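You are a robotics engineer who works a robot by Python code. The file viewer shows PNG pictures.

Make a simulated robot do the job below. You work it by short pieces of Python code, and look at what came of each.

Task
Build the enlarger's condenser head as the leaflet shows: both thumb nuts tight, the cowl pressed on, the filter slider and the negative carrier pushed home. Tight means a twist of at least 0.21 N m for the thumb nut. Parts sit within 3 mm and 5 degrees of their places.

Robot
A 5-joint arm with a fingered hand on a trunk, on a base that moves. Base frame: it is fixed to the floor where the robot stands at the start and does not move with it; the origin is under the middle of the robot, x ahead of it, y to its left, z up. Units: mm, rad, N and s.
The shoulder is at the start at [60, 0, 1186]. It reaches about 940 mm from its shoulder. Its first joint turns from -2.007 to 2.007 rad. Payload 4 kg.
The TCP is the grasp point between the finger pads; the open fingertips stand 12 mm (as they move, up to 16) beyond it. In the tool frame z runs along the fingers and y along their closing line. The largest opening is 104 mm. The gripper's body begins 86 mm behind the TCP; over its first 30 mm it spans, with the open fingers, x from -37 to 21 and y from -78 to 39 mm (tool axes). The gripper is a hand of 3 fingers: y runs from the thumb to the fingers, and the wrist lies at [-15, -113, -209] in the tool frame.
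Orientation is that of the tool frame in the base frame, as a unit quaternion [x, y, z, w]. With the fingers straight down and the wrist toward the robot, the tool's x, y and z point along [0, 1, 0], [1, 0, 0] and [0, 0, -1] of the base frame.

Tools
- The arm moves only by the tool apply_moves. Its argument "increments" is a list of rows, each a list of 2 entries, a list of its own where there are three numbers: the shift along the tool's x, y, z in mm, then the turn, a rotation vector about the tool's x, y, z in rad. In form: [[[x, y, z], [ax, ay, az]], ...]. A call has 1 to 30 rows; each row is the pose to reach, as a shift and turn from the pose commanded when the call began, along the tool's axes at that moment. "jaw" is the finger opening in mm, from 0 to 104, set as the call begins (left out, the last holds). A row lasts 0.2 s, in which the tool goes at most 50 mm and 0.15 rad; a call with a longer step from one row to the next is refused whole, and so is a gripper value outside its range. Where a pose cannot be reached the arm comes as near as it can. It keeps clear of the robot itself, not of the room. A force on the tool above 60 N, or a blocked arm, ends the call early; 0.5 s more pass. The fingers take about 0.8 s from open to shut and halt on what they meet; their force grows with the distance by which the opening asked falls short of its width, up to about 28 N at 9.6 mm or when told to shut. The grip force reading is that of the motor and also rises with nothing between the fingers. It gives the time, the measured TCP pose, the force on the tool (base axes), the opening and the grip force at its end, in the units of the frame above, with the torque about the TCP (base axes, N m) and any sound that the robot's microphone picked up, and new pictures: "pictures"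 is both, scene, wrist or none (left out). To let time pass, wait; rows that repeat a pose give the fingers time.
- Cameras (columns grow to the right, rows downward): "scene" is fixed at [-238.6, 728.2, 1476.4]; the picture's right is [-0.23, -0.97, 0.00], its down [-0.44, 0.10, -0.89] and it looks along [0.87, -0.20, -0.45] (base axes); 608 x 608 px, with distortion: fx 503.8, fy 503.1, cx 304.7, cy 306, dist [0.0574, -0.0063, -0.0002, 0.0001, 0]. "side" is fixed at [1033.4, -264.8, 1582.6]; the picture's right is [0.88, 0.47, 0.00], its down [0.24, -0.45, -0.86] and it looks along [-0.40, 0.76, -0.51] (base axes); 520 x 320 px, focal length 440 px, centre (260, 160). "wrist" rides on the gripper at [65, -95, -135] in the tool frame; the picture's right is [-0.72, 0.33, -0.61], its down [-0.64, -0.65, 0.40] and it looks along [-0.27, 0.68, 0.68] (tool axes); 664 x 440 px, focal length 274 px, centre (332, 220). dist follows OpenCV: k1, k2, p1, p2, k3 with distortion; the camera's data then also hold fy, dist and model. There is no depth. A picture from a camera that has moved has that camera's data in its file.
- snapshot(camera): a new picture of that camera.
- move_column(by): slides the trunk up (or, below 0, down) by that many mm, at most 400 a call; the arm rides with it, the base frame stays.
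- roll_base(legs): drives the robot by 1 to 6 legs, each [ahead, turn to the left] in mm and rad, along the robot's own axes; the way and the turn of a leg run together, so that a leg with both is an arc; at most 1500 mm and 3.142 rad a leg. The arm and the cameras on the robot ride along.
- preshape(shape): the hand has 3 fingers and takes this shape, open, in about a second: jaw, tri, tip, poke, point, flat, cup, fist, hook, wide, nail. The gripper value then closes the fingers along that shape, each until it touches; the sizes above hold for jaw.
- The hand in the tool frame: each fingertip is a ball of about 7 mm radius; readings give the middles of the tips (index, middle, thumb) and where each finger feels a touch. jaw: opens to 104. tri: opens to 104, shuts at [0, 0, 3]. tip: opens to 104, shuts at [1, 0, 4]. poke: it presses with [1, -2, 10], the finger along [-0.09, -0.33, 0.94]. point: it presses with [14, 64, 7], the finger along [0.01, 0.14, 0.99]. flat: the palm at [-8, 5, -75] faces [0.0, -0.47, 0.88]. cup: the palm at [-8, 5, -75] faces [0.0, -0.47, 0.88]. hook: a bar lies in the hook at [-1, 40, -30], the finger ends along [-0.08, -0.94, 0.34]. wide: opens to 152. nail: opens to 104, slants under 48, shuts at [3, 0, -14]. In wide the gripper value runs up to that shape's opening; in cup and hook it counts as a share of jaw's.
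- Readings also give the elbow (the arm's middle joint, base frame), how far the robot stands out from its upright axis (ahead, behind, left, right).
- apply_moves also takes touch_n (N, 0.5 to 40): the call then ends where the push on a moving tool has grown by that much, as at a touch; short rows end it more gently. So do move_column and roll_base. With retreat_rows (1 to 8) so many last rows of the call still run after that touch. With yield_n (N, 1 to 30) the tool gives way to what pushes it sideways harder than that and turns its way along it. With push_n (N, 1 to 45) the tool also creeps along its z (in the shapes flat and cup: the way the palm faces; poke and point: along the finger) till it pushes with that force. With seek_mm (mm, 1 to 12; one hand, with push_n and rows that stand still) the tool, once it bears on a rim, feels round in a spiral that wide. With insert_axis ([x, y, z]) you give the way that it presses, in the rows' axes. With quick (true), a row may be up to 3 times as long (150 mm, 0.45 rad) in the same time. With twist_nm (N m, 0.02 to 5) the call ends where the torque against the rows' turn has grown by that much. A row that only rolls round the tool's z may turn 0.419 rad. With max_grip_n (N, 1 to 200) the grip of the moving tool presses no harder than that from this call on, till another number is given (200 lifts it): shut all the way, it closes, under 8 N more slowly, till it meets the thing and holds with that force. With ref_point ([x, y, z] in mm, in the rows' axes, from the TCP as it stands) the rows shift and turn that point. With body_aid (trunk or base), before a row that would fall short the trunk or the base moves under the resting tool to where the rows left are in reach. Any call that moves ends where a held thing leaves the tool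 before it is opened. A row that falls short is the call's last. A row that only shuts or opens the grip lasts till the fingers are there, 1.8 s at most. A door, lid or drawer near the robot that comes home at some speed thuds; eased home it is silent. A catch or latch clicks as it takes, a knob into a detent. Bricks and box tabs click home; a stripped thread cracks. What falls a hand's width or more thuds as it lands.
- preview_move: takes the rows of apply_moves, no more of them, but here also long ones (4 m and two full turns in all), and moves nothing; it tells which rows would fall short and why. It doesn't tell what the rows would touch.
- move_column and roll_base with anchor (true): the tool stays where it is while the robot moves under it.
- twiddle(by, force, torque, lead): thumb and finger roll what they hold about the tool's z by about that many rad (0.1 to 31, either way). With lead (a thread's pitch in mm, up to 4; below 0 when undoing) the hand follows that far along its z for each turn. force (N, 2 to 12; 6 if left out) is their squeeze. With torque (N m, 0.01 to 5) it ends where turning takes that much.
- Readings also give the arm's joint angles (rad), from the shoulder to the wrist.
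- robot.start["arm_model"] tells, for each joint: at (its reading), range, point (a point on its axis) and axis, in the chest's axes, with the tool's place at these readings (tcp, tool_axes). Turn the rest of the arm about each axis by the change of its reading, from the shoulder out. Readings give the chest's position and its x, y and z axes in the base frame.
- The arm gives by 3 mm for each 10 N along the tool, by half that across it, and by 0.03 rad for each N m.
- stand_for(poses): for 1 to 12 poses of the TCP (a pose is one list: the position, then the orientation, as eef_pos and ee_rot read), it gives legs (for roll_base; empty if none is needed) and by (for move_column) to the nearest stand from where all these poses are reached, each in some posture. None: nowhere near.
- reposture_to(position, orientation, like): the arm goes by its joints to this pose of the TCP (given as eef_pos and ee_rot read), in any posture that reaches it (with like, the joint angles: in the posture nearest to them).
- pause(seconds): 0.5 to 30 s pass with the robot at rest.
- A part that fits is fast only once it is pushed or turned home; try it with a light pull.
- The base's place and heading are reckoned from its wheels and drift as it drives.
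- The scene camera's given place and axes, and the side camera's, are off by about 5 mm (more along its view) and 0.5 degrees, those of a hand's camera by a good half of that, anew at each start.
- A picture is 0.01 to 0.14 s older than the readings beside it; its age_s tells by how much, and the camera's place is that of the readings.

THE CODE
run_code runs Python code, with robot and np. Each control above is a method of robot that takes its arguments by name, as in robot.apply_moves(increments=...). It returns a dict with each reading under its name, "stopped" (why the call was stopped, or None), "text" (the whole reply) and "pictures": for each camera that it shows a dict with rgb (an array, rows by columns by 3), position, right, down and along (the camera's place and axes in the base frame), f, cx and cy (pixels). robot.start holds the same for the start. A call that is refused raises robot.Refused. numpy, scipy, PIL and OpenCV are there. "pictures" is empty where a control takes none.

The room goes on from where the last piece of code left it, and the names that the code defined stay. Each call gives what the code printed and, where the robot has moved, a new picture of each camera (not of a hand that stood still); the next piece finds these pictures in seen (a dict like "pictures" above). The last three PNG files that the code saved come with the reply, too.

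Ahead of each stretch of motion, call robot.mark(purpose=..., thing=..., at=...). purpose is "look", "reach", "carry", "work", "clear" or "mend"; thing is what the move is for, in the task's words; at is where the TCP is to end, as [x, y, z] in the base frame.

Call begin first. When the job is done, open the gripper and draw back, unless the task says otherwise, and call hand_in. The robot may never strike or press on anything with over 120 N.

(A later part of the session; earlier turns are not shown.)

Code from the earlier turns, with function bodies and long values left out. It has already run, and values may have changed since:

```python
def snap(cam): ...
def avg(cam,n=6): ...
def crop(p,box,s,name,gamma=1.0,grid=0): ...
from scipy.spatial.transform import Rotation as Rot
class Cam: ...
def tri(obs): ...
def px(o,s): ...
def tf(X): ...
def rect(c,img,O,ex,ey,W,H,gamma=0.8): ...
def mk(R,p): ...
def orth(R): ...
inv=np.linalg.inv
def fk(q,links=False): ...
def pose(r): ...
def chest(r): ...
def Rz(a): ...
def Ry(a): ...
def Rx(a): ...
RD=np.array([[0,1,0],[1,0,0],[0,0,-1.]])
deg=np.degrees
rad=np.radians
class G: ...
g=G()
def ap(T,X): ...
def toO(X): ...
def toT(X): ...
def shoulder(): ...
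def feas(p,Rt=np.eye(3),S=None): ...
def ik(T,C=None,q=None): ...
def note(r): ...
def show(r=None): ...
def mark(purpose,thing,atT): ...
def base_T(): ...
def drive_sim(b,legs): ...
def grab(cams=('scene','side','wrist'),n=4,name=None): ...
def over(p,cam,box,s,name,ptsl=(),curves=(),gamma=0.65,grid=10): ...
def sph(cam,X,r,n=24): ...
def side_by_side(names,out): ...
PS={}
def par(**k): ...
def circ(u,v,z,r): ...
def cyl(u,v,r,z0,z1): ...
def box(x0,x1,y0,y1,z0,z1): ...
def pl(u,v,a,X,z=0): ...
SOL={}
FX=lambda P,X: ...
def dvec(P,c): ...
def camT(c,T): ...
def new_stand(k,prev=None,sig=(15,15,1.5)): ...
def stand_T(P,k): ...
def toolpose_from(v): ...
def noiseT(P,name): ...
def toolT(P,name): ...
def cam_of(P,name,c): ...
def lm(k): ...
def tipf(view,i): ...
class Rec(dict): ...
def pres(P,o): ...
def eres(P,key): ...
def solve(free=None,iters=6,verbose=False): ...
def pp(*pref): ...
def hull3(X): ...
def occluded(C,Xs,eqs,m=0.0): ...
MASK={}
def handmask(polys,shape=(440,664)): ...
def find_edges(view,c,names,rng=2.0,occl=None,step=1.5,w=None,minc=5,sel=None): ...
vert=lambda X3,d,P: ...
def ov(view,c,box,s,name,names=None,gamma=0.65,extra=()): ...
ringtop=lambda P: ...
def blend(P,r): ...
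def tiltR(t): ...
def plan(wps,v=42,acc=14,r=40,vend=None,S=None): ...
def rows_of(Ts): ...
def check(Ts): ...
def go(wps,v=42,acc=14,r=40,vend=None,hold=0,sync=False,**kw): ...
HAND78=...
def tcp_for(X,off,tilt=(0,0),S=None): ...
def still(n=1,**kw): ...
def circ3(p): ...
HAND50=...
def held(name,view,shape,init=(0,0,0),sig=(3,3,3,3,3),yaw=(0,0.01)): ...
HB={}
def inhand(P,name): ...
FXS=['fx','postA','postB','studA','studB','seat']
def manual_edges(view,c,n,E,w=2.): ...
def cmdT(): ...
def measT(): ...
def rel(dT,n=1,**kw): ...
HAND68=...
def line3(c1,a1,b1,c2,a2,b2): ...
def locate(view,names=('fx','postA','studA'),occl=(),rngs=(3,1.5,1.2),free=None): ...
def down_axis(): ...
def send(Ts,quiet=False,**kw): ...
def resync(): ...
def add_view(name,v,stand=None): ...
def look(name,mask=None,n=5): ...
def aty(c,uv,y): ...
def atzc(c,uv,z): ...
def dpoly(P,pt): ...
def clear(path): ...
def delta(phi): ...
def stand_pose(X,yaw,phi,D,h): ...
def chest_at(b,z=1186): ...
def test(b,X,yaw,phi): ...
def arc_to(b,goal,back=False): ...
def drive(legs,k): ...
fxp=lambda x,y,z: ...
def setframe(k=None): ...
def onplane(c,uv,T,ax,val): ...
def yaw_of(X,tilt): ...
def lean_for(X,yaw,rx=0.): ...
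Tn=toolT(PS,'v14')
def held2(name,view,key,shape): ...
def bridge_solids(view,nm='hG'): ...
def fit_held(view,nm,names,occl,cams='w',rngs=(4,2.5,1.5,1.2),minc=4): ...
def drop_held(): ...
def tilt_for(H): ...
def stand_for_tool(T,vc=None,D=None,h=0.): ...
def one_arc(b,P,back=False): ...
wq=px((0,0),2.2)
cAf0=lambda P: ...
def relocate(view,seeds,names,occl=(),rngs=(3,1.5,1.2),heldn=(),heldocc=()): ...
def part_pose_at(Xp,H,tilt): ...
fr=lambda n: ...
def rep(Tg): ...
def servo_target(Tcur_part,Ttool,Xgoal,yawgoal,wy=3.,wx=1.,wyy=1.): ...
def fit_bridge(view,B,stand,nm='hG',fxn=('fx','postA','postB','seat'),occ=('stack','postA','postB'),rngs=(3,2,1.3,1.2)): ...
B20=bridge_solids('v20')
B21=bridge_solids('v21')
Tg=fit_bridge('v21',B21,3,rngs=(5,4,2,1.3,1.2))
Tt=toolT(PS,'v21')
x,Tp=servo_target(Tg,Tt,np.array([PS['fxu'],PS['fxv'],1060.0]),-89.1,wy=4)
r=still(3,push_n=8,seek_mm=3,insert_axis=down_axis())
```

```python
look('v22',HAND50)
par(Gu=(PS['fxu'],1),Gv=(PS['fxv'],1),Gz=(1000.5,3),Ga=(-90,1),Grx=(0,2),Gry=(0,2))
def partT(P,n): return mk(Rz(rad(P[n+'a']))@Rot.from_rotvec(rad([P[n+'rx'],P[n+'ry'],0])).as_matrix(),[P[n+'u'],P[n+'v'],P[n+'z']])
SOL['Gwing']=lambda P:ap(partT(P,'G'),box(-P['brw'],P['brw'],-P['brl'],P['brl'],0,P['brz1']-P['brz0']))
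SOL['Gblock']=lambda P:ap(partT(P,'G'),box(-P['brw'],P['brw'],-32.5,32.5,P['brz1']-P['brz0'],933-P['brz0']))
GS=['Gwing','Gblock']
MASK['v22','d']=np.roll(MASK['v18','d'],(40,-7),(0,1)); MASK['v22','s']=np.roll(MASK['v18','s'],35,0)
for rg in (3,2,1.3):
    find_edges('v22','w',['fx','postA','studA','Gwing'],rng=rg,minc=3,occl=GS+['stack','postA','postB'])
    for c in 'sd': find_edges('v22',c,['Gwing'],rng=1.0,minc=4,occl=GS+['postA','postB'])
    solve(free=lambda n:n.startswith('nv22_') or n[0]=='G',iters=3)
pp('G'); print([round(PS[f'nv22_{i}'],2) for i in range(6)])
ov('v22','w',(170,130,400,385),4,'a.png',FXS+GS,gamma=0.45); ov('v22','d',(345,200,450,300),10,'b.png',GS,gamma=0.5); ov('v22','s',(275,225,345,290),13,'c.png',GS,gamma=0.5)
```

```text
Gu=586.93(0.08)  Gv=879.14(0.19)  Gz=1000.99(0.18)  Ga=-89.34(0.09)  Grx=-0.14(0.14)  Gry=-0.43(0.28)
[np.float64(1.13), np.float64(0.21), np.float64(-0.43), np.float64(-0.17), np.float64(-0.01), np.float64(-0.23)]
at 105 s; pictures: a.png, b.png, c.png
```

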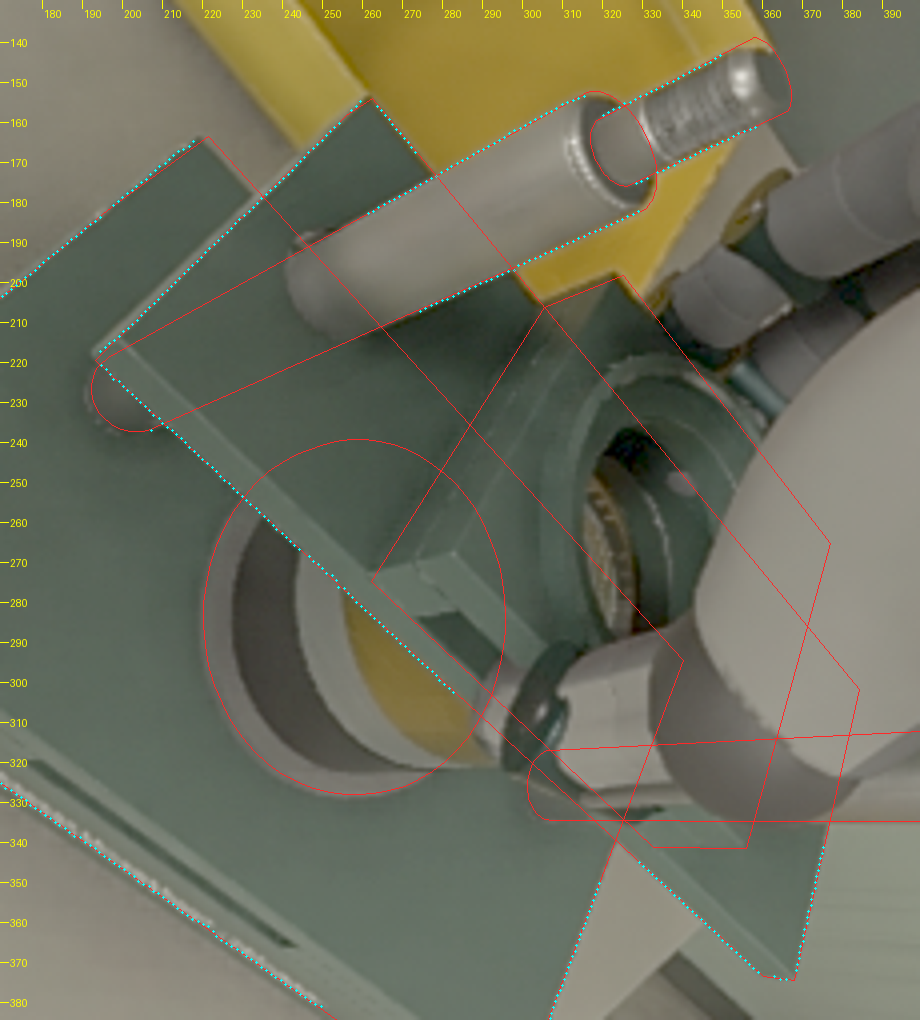

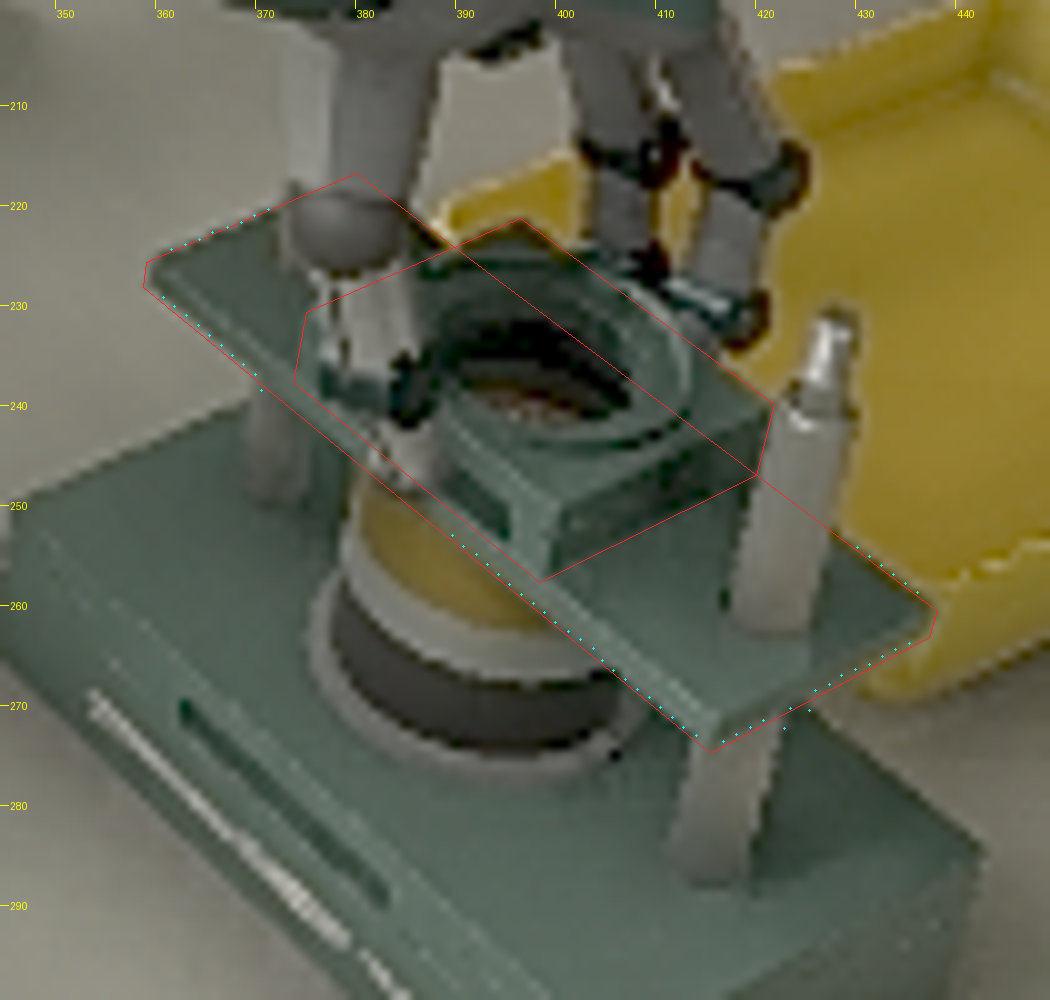

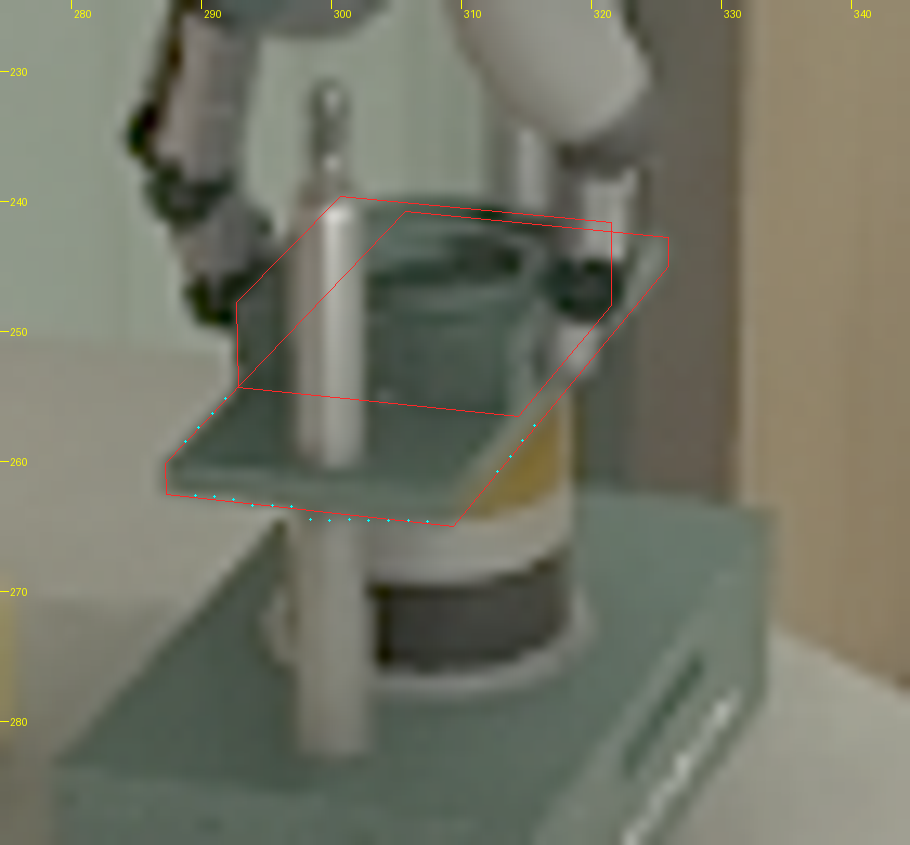

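```python
p0=cmdT(); S=toT(shoulder()); az=base_T()[2]+rad(76); pc=np.array([S[0]+400*np.cos(az),S[1]+400*np.sin(az),1090]); print(pc)
mark('clear','filter bridge',pc)
r=still(1,jaw=76)
assert r['gripper_width']>70
r=go([[*p0[:2],1100],[p0[0]+5,790,1110,*g.tilt],[*pc,0,0]],r=[40,50],v=44,acc=13,vend=8)
mark('reach','red lamp housing',[281,693,930])
r=drive([[0.,float(rad(37)-base_T()[2])]],4)
look('v23',HAND78)
ov('v23','w',(0,0,664,440),2.2,'a.png',['red','nut1','nut2','cowl','plate','lamp','neck','fiwin'],gamma=0.55)
```

```text
[ 627.71  619.42 1090.  ]
t 106.4 TCP(T) [ 582.27  879.96 1014.4 ] yaw 90.6 z [0.219, 0.004, -0.976] F [0.3, -0.3, 0.5] M [0.0, -0.01, -0.02] w 76.0 gf 0.1 stop None
    mean force : [-0.29, -0.13, 0.39]
    joints allow a turn about the tool's z of : [0.0, 0.0]
    err [-0.23  0.32 -0.26] [-0.005, 0.0021, 0.0062] rows 1
t 109.3 TCP(T) [ 627.42  617.2  1086.7 ] yaw 55.9 z [-0.002, 0.004, -1.0] F [-0.2, -0.3, -0.2] M [0.0, 0.0, -0.05] w 75.9 gf 0.1 stop None
    joints allow a turn about the tool's z of : [0.0, 0.0]
    err [-0.99 -2.    3.3 ] [-0.0023, 0.0038, 0.0066] rows 12
t 112.0 TCP(T) [ 246.85  697.94 1086.8 ] yaw 111.4 z [-0.002, -0.001, -1.0] F [0.1, -0.2, -0.2] M [-0.02, 0.0, -0.04] w 75.9 gf 0.0 stop None
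base [360.77 297.06] 37.76485367479758 [286.0, 286.0, 456.0, 326.0]
at 112 s; pictures: scene, wrist, side, a.png
```

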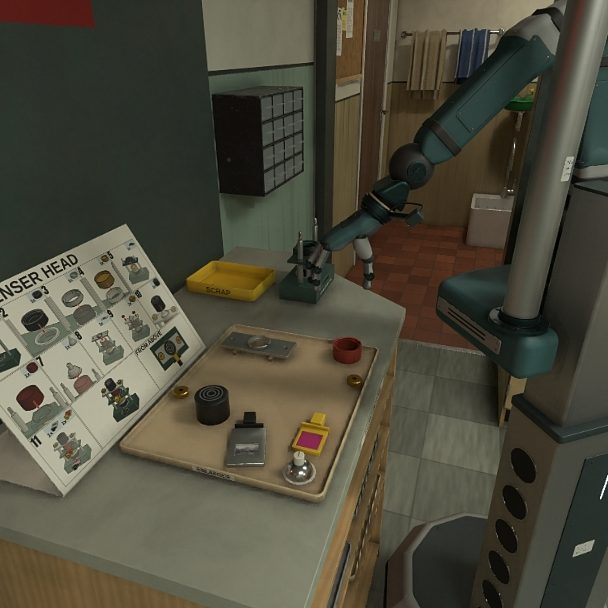

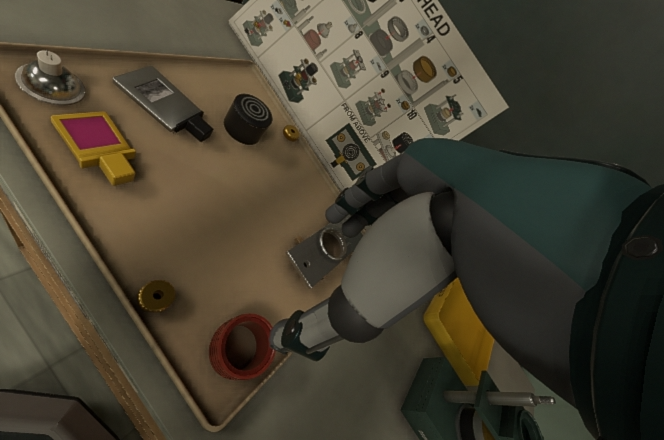

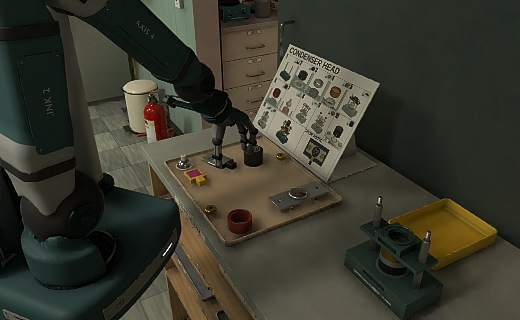

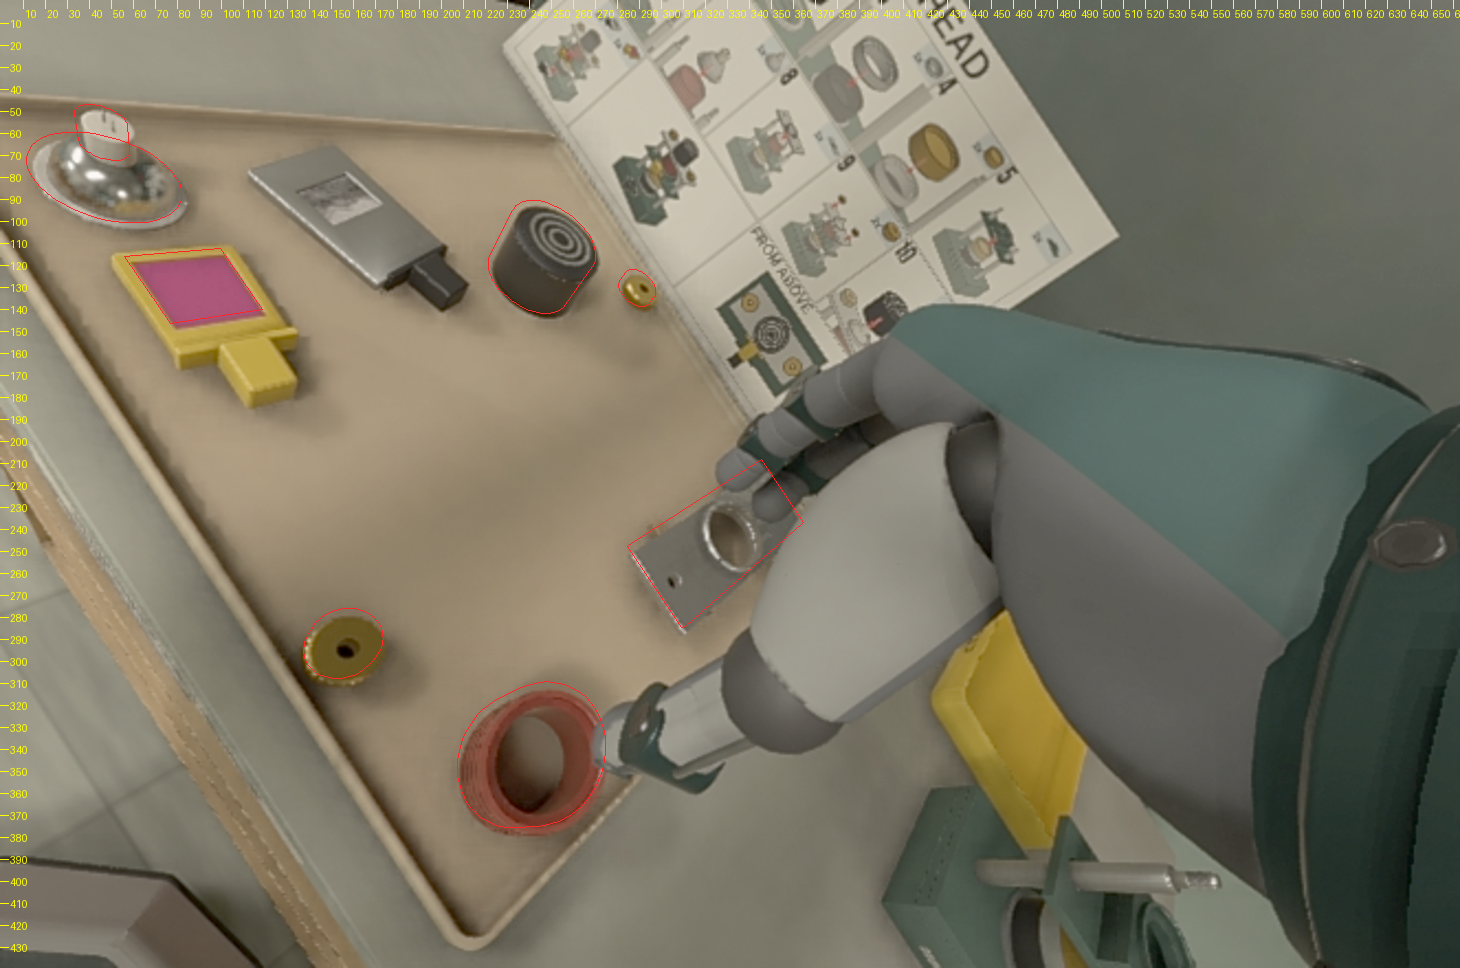

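```python
relocate('v23',[(lm('nut1'),wq(347,650)),(lm('cowl'),wq(561,238)),(lm('lampTop'),wq(107,126))],['red','nut1','nut2','cowl','lamp','neck','fiwin'],rngs=(2.5,1.5,1.2))
def sync_view(view): g.cmd[:3,3]=toO(toolT(PS,view)[:3,3])
sync_view('v23')
p=tcp_for([PS['redu'],PS['redv'],930],[-2.4,0,0])
Ts,_=plan([[*p[:2],1020],[*p[:2],958]],r=50,v=36,acc=12,vend=8); print(check(Ts))
r=go([[*p[:2],1020],[*p[:2],958]],r=50,v=36,acc=12,vend=5,jaw=72)
look('v24',HAND68,n=3)
locate('v24',['red','nut1'],(),(3,1.5))
Tn=toolT(PS,'v24'); print(Tn[:3,3],p)
sync_view('v24')
r=go([[*p[:2],946],p],acc=7,v=12,r=5,touch_n=3)
assert r['stopped'] is None
r=still(1,jaw=0,max_grip_n=18); print(r['fingertips'])
ov('v24','w',(60,150,400,440),3,'a.png',['red','nut1'],gamma=0.55)
```

```text
seed res [ 0.1 -0.6 -0.3  0.7 -0.2  0.3  0.3]
{'red': 120, 'nut1': 71, 'nut2': 32, 'cowl': 102, 'lamp': 95, 'neck': 34, 'fiwin': 96}
o4u=8.32(1.02)  o4v=-3.35(0.58)  o4a=-1.72(0.12)
base [358.96 298.2 ] 38.04 clear 313
(np.float64(2.612766517193022), array([-1.21,  0.3 ,  2.57, -0.37, -0.  ]))
Traceback (most recent call last):
  File "code60", line 7, in <module>
    r=go([[*p[:2],1020],[*p[:2],958]],r=50,v=36,acc=12,vend=5,jaw=72)
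  File "code14", line 55, in go
    Ts,tl=plan(wps,v,acc,r,vend); Ts+=[Ts[-1]]*hold; e,q=check(Ts); assert e<2,(e,q); assert len(Ts)<=30,len(Ts)
                                                                           ^^^
AssertionError: (np.float64(2.7285347604131815), array([-1.21,  0.3 ,  2.57, -0.37, -0.  ]))
at 112 s; pictures: none, as the robot has not moved
```

```python
for rx in (-3,3,4):
    tl=(rad(rx),0); p=tcp_for([PS['redu'],PS['redv'],926.5],[-2.4,0,3.5],tl)
    print(rx,[(z,np.round(ik(feas(toO([*p[:2],z]),tiltR(tl)))[0][2],3),round(ik(feas(toO([*p[:2],z]),tiltR(tl)))[1],1)) for z in (930,960,990,1020,1060)])
```

```text
-3 [(930, np.float64(2.566), np.float64(7.6)), (960, np.float64(2.566), np.float64(11.2)), (990, np.float64(2.566), np.float64(11.8)), (1020, np.float64(2.566), np.float64(9.5)), (1060, np.float64(2.566), np.float64(2.5))]
3 [(930, np.float64(2.531), np.float64(0.0)), (960, np.float64(2.54), np.float64(0.0)), (990, np.float64(2.539), np.float64(0.0)), (1020, np.float64(2.528), np.float64(0.0)), (1060, np.float64(2.498), np.float64(0.0))]
4 [(930, np.float64(2.52), np.float64(0.0)), (960, np.float64(2.529), np.float64(0.0)), (990, np.float64(2.527), np.float64(0.0)), (1020, np.float64(2.515), np.float64(0.0)), (1060, np.float64(2.485), np.float64(0.0))]
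at 112 s; pictures: none, as the robot has not moved
```

```python
tl=(rad(3),0); p=tcp_for([PS['redu'],PS['redv'],926.5],[-2.4,0,3.5],tl); print(p)
r=go([[*p[:2],1020,*tl],[*p[:2],962,*tl]],r=50,v=36,acc=12,vend=5,jaw=72)
look('v24',HAND68,n=3)
locate('v24',['red','nut1'],(),(3,1.5))
Tn=toolT(PS,'v24'); print(Tn[:3,3],p)
ov('v24','w',(60,150,400,440),3,'a.png',['red','nut1'],gamma=0.55)
assert np.linalg.norm(Tn[:2,3]-p[:2])<6
sync_view('v24')
r=go([[*p[:2],948],p],acc=7,v=12,r=5,touch_n=3)
assert r['stopped'] is None
r=still(1,jaw=0,max_grip_n=18); print(r['fingertips'])
```

```text
[278.91 692.79 930.  ]
t 113.8 TCP(T) [278.25 692.27 962.2 ] yaw 107.1 z [0.013, -0.049, -0.999] F [-0.2, -0.5, -0.5] M [0.0, 0.0, 0.0] w 73.8 gf 0.0 stop None
    joints allow a turn about the tool's z of : [0.0, 0.0]
    err [ 0.79 -0.31 -0.18] [-0.0018, 0.0024, 0.0032] rows 7
v24 {'red': 120, 'nut1': 88} [np.float64(0.42), np.float64(-0.11), np.float64(-0.34), np.float64(0.02), np.float64(0.12), np.float64(-0.15)]
[278.88 692.4  961.83] [278.91 692.79 930.  ]
t 115.5 TCP(T) [277.36 692.21 930.1 ] yaw 107.1 z [0.013, -0.049, -0.999] F [0.4, -0.5, 0.0] M [-0.03, -0.03, 0.0] w 73.8 gf 0.0 stop None
    joints allow a turn about the tool's z of : [0.0, 0.0]
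    err [ 1.66 -0.09 -0.1 ] [-0.0018, 0.0024, 0.0035] rows 4
t 117.0 TCP(T) [277.37 691.99 930.3 ] yaw 107.1 z [0.013, -0.049, -0.999] F [-0.1, 0.0, 0.6] M [0.01, -0.01, -0.01] w 50.0 gf 18.0 stop None
    mean force : [0.06, 0.01, 0.09]
    touch : [[4.3, 26.4, 4.5], [-9.9, 25.0, 4.0], [0.1, -29.7, 2.6]]
    joints allow a turn about the tool's z of : [0.0, 0.0]
    err [ 1.71 -0.32 -0.29] [-0.0018, 0.0024, 0.0035] rows 1
[[6.7, 30.2, 4.2], [-11.4, 30.8, 3.7], [-0.4, -35.6, 2.8]]
at 117 s; pictures: scene, wrist, side, a.png
```

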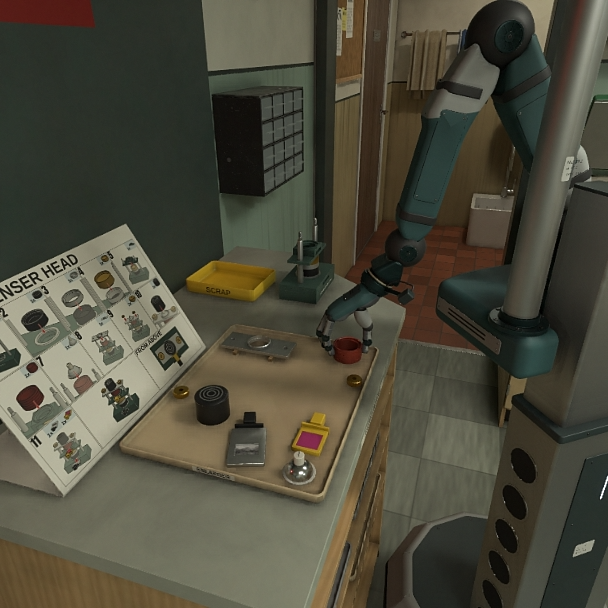

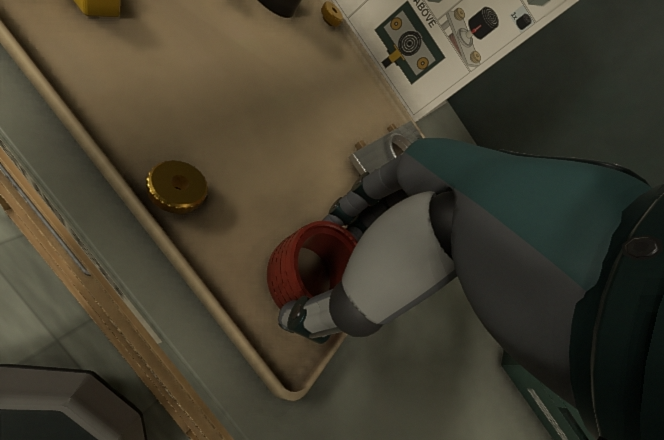

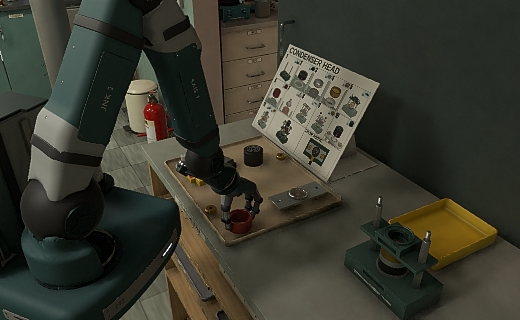

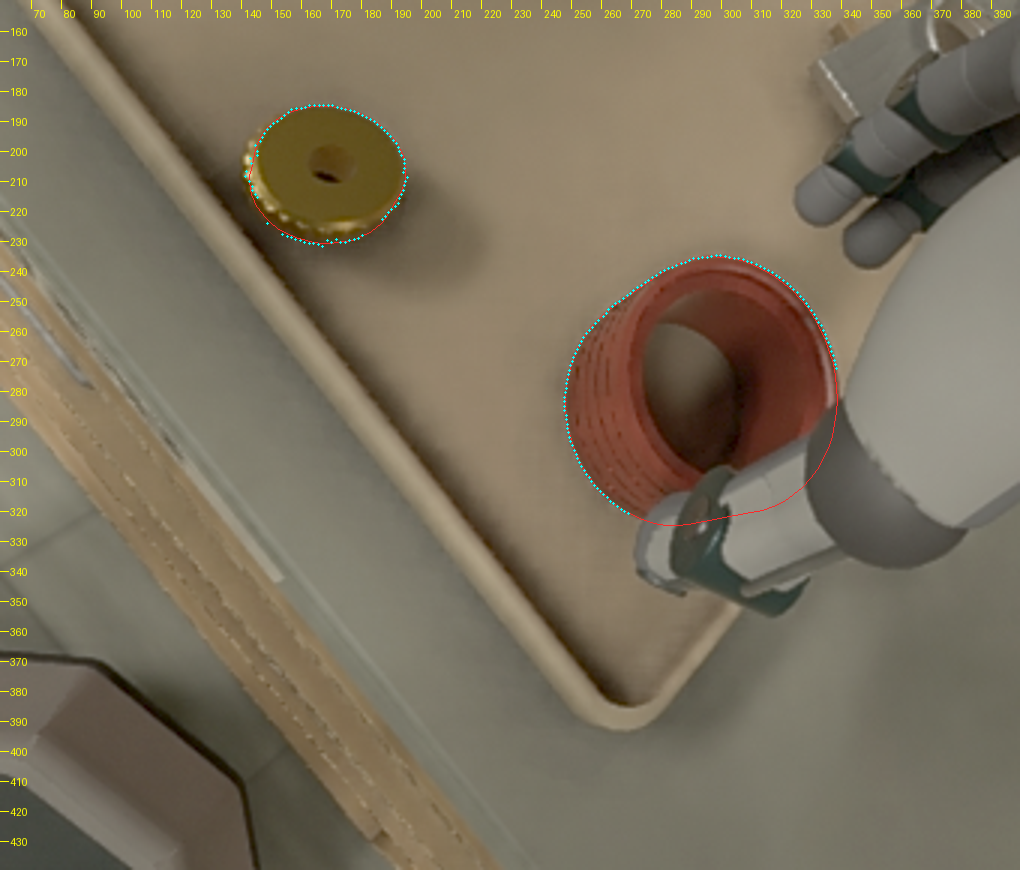

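```python
off=(inv(g.T_TO@pose(g.r))@np.array([PS['redu'],PS['redv'],909,1]))[:3]; print(off)
offr=off+[0.7,-0.5,0]
axis=np.array([587.0,879.4])
p=tcp_for([*axis,1043],offr,g.tilt); p0=cmdT(); print(p)
mark('carry','red lamp housing',[*p[:2],1049])
r=go([[*p0[:2],1010],[440,775,1125],[p[0],p[1],1130],p],r=[50,90,35],v=44,acc=12,vend=4,hold=1)
look('v25',HAND50)
HB['hR']=(RD@tiltR(g.tilt)).T; par(hRx=(offr[0],2),hRy=(offr[1],2),hRz=(offr[2],1),hRrx=(0,1.5),hRry=(0,1.5),hRrz=(0,.01))
kR=held2('hR','v25','red',lambda P:cyl(0,0,P['redr'],0,P['redt']-P['redb']))
MASK['v25','d']=handmask([[(378,180),(392,180),(392,235),(378,235)],[(416,180),(440,180),(440,235),(418,235)]],(320,520))
locate('v25',['fx','postA','studA','Gwing'],[kR,'Gblock','stack'])
TR=fit_held('v25','hR',[kR],[kR,'postA','postB','studA','studB'],cams='wd',rngs=(2.5,1.5,1.2))
ov('v25','w',(170,130,400,385),4,'a.png',FXS+GS+[kR],gamma=0.45); ov('v25','d',(355,185,445,275),11,'b.png',GS+[kR],gamma=0.5); ov('v25','s',(275,210,345,270),13,'c.png',GS+[kR],gamma=0.5)
```

```text
[-4.16  1.21 21.26]
[ 583.87  880.93 1064.26]
t 120.6 TCP(T) [ 583.16  879.47 1063.8 ] yaw 70.2 z [-0.022, -0.046, -0.999] F [0.0, 0.9, -1.0] M [-0.02, 0.01, 0.01] w 47.5 gf 18.4 stop None
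    touch : [[4.3, 25.4, 3.7], [-10.8, 26.4, 4.3], [0.5, -30.3, 3.8]]
    joints allow a turn about the tool's z of : [0.0, 0.0]
    err [ 0.18 -1.59  0.55] [-0.0015, 0.0052, 0.005] rows 17
v25 {'fx': 164, 'postA': 39, 'studA': 19, 'Gwing': 109} [np.float64(-0.76), np.float64(-0.3), np.float64(-1.22), np.float64(-0.11), np.float64(-0.3), np.float64(0.01)]
hRx=-2.86(0.14)  hRy=0.11(0.33)  hRz=20.31(0.29)  hRrx=-0.61(0.53)  hRry=-0.88(1.09)  hRrz=-0.00(0.01)
[[0.338, -0.941, -0.018, 586.493], [0.941, 0.339, -0.014, 877.342], [0.019, -0.012, 1.0, 1042.173], [0.0, 0.0, 0.0, 1.0]]
at 121 s; pictures: scene, wrist, side, a.png, b.png, c.png
```

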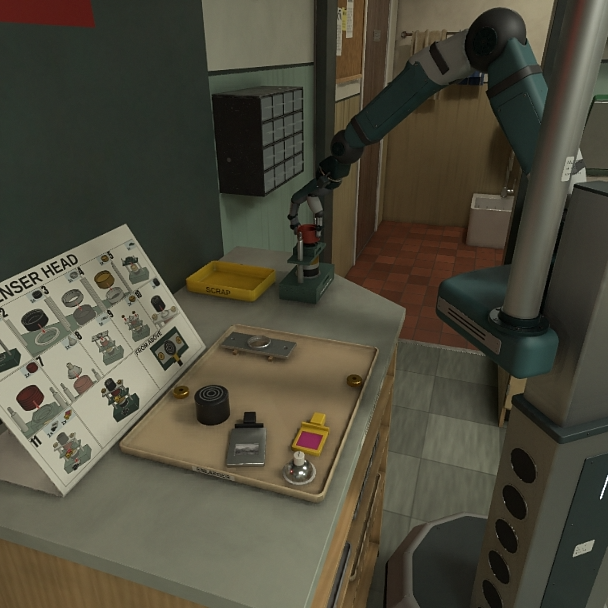

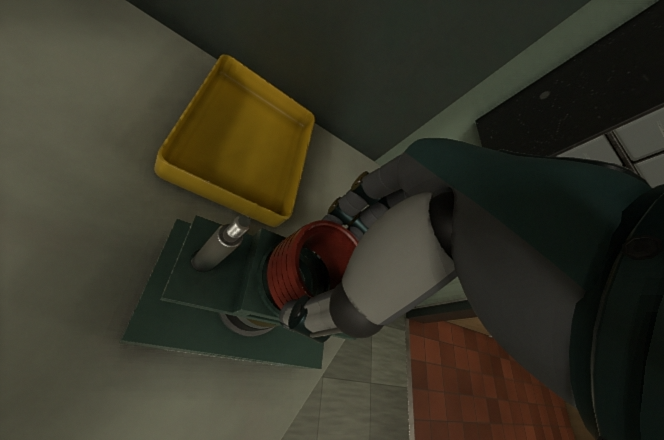

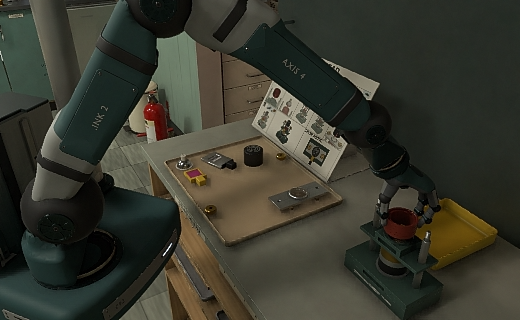

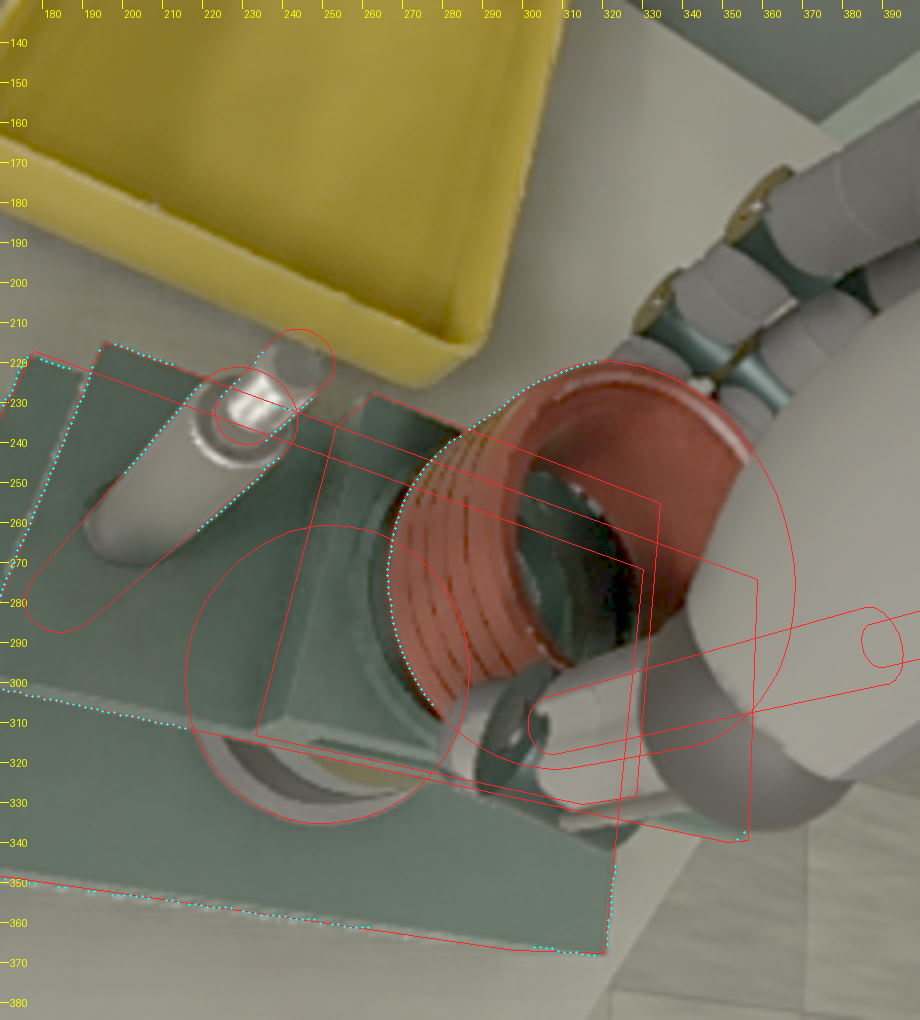

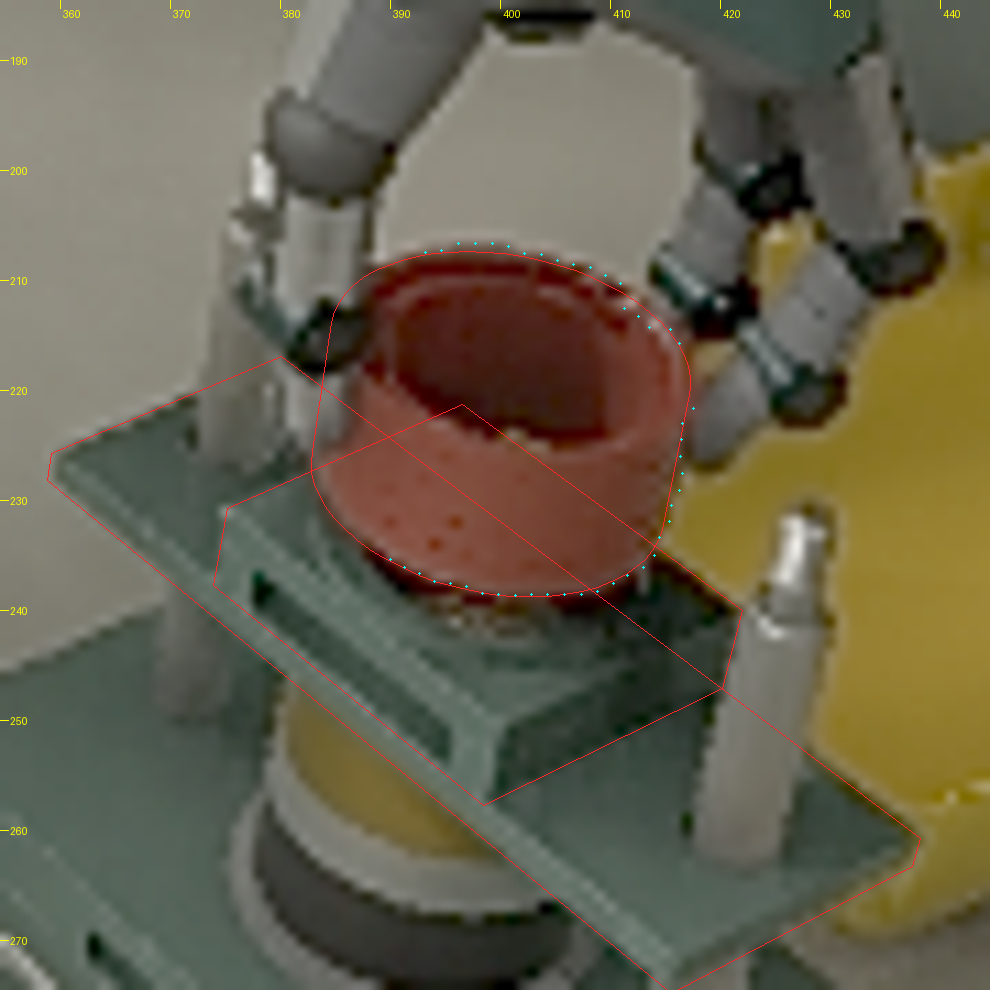

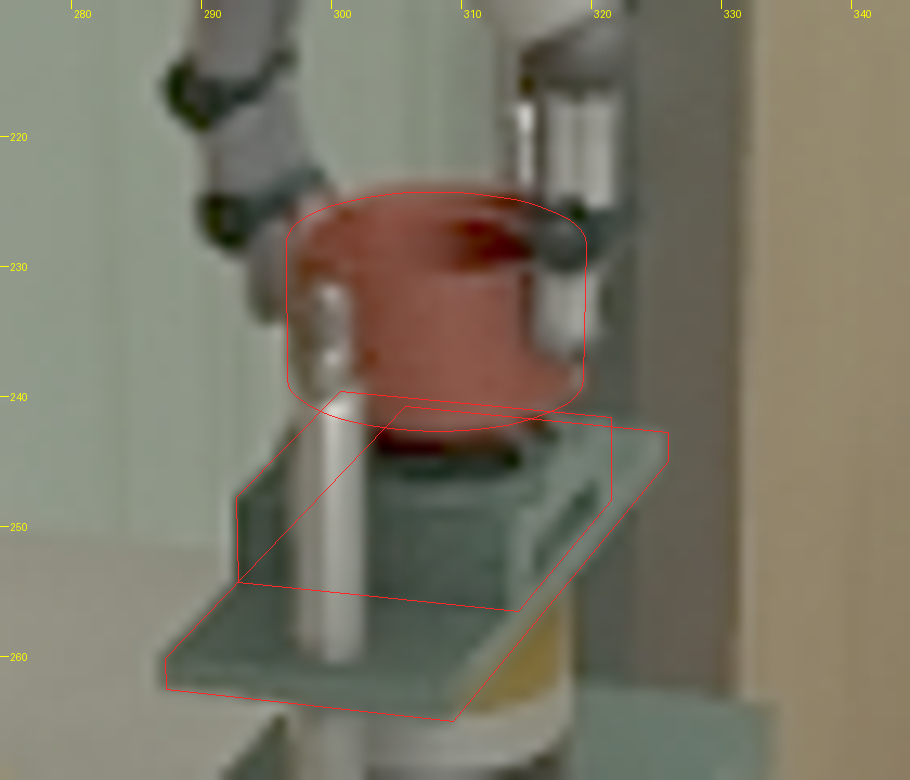

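```python
drop_held()
d=np.array([0.4,1.7,0])
r=rel([d*0.6]+[d]*9,push_n=6,insert_axis=down_axis())
```

```text
t 122.8 TCP(T) [ 584.38  881.34 1049.1 ] yaw 70.3 z [-0.018, -0.044, -0.999] F [-0.2, 1.3, 5.1] M [0.05, -0.08, 0.01] w 47.3 gf 18.1 stop None
    mean force : [-0.1, 0.46, 2.11]
    touch : [[4.0, 26.1, 3.4], [-9.4, 26.3, 4.1], [0.0, -29.9, 3.4]]
    joints allow a turn about the tool's z of : [0.0, 0.0]
    err [-0.54 -0.38 15.21] [-0.005, 0.0024, 0.0036] rows 10
at 123 s; pictures: scene, wrist, side
```

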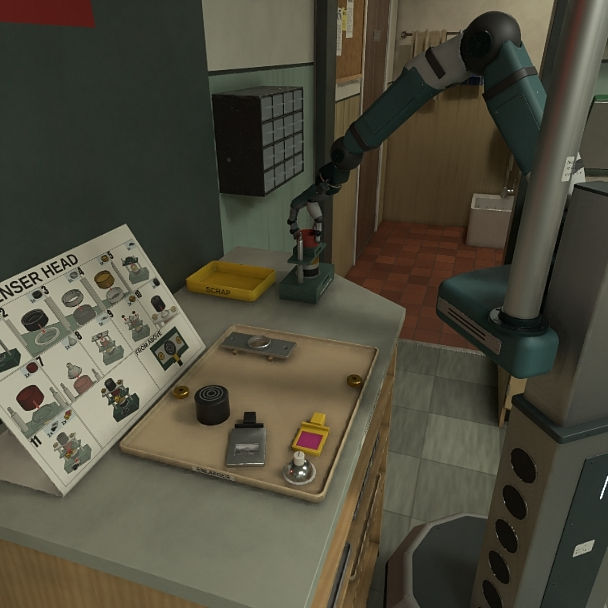

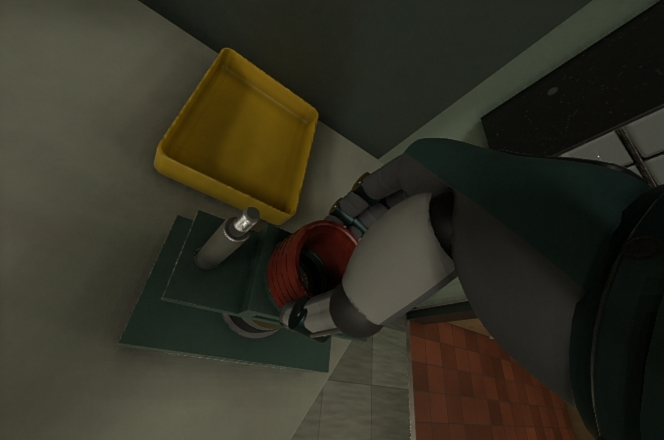

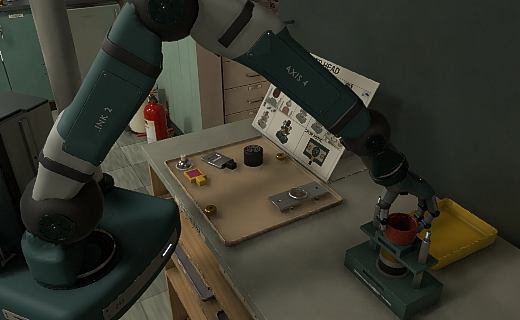

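```python
p0=cmdT()
mark('clear','red lamp housing',[*p0[:2],1110])
r=still(1,jaw=68)
p=tcp_for([PS['lampu'],PS['lampv'],972],[-2,0,0])
Ts,_=plan([[*p0[:2],1120],[420,800,1125,0,0],[*p[:2],1050,0,0],[*p,0,0]],r=[35,120,60],v=46,acc=13,vend=5); print(len(Ts),check(Ts))
mark('reach','lamp',[*p[:2],938])
r=send(Ts[:9]+[],quiet=True) if False else None
r=go([[*p0[:2],1120],[420,800,1125,0,0],[*p[:2],1050,0,0],[*p,0,0]],r=[35,120,60],v=46,acc=13,vend=5,hold=1)
look('v26',HAND68)
locate('v26',['lamp','neck','fiwin'],(),(3,1.5,1.2))
print(toolT(PS,'v26')[:3,3],p)
par(Ru=(587,2),Rv=(879.4,2),Rt=(1056,3)); SOL['R']=lambda P:cyl(P['Ru'],P['Rv'],P['redr'],1028,P['Rt'])
for it in range(3):
    for c in 'sd': find_edges('v26',c,['R'],rng=1.2,occl=FXS,minc=3)
    solve(free=lambda n:n in('Ru','Rv','Rt'),iters=3)
pp('R')
ov('v26','w',(190,170,420,440),4,'a.png',['lamp','neck','fiwin'],gamma=0.55); ov('v26','d',(355,195,445,285),11,'b.png',GS+['R'],gamma=0.5)
```

```text
t 124.8 TCP(T) [ 584.23  881.6  1049.4 ] yaw 70.3 z [-0.02, -0.042, -0.999] F [1.9, 0.8, -0.7] M [-0.01, -0.01, 0.01] w 69.8 gf 0.1 stop None
    mean force : [-0.03, 0.21, 0.16]
    joints allow a turn about the tool's z of : [0.0, 0.0]
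    err [ 0.23  0.18 -0.31] [-0.006, 0.005, 0.0035] rows 1
21 (np.float64(0.012886583857648307), array([-1.8 ,  0.6 ,  1.92, -0.02, -0.  ]))
t 129.6 TCP(T) [-53.67 683.66 972.  ] yaw 141.1 z [-0.003, 0.0, -1.0] F [0.4, 0.1, -0.3] M [0.01, 0.0, -0.02] w 69.8 gf 0.0 stop None
    joints allow a turn about the tool's z of : [0.0, 0.0]
    err [-1.39  2.93  0.  ] [-0.0023, 0.0016, 0.0058] rows 22
v26 {'lamp': 83, 'neck': 36, 'fiwin': 126} [np.float64(0.11), np.float64(0.59), np.float64(0.78), np.float64(0.06), np.float64(-0.06), np.float64(-0.07)]
[-53.66 684.55 971.53] [-52.24 680.74 972.  ]
Ru=587.27(0.26)  Rv=879.93(0.26)  Rt=1057.80(0.33)
at 130 s; pictures: scene, wrist, side, a.png, b.png
```

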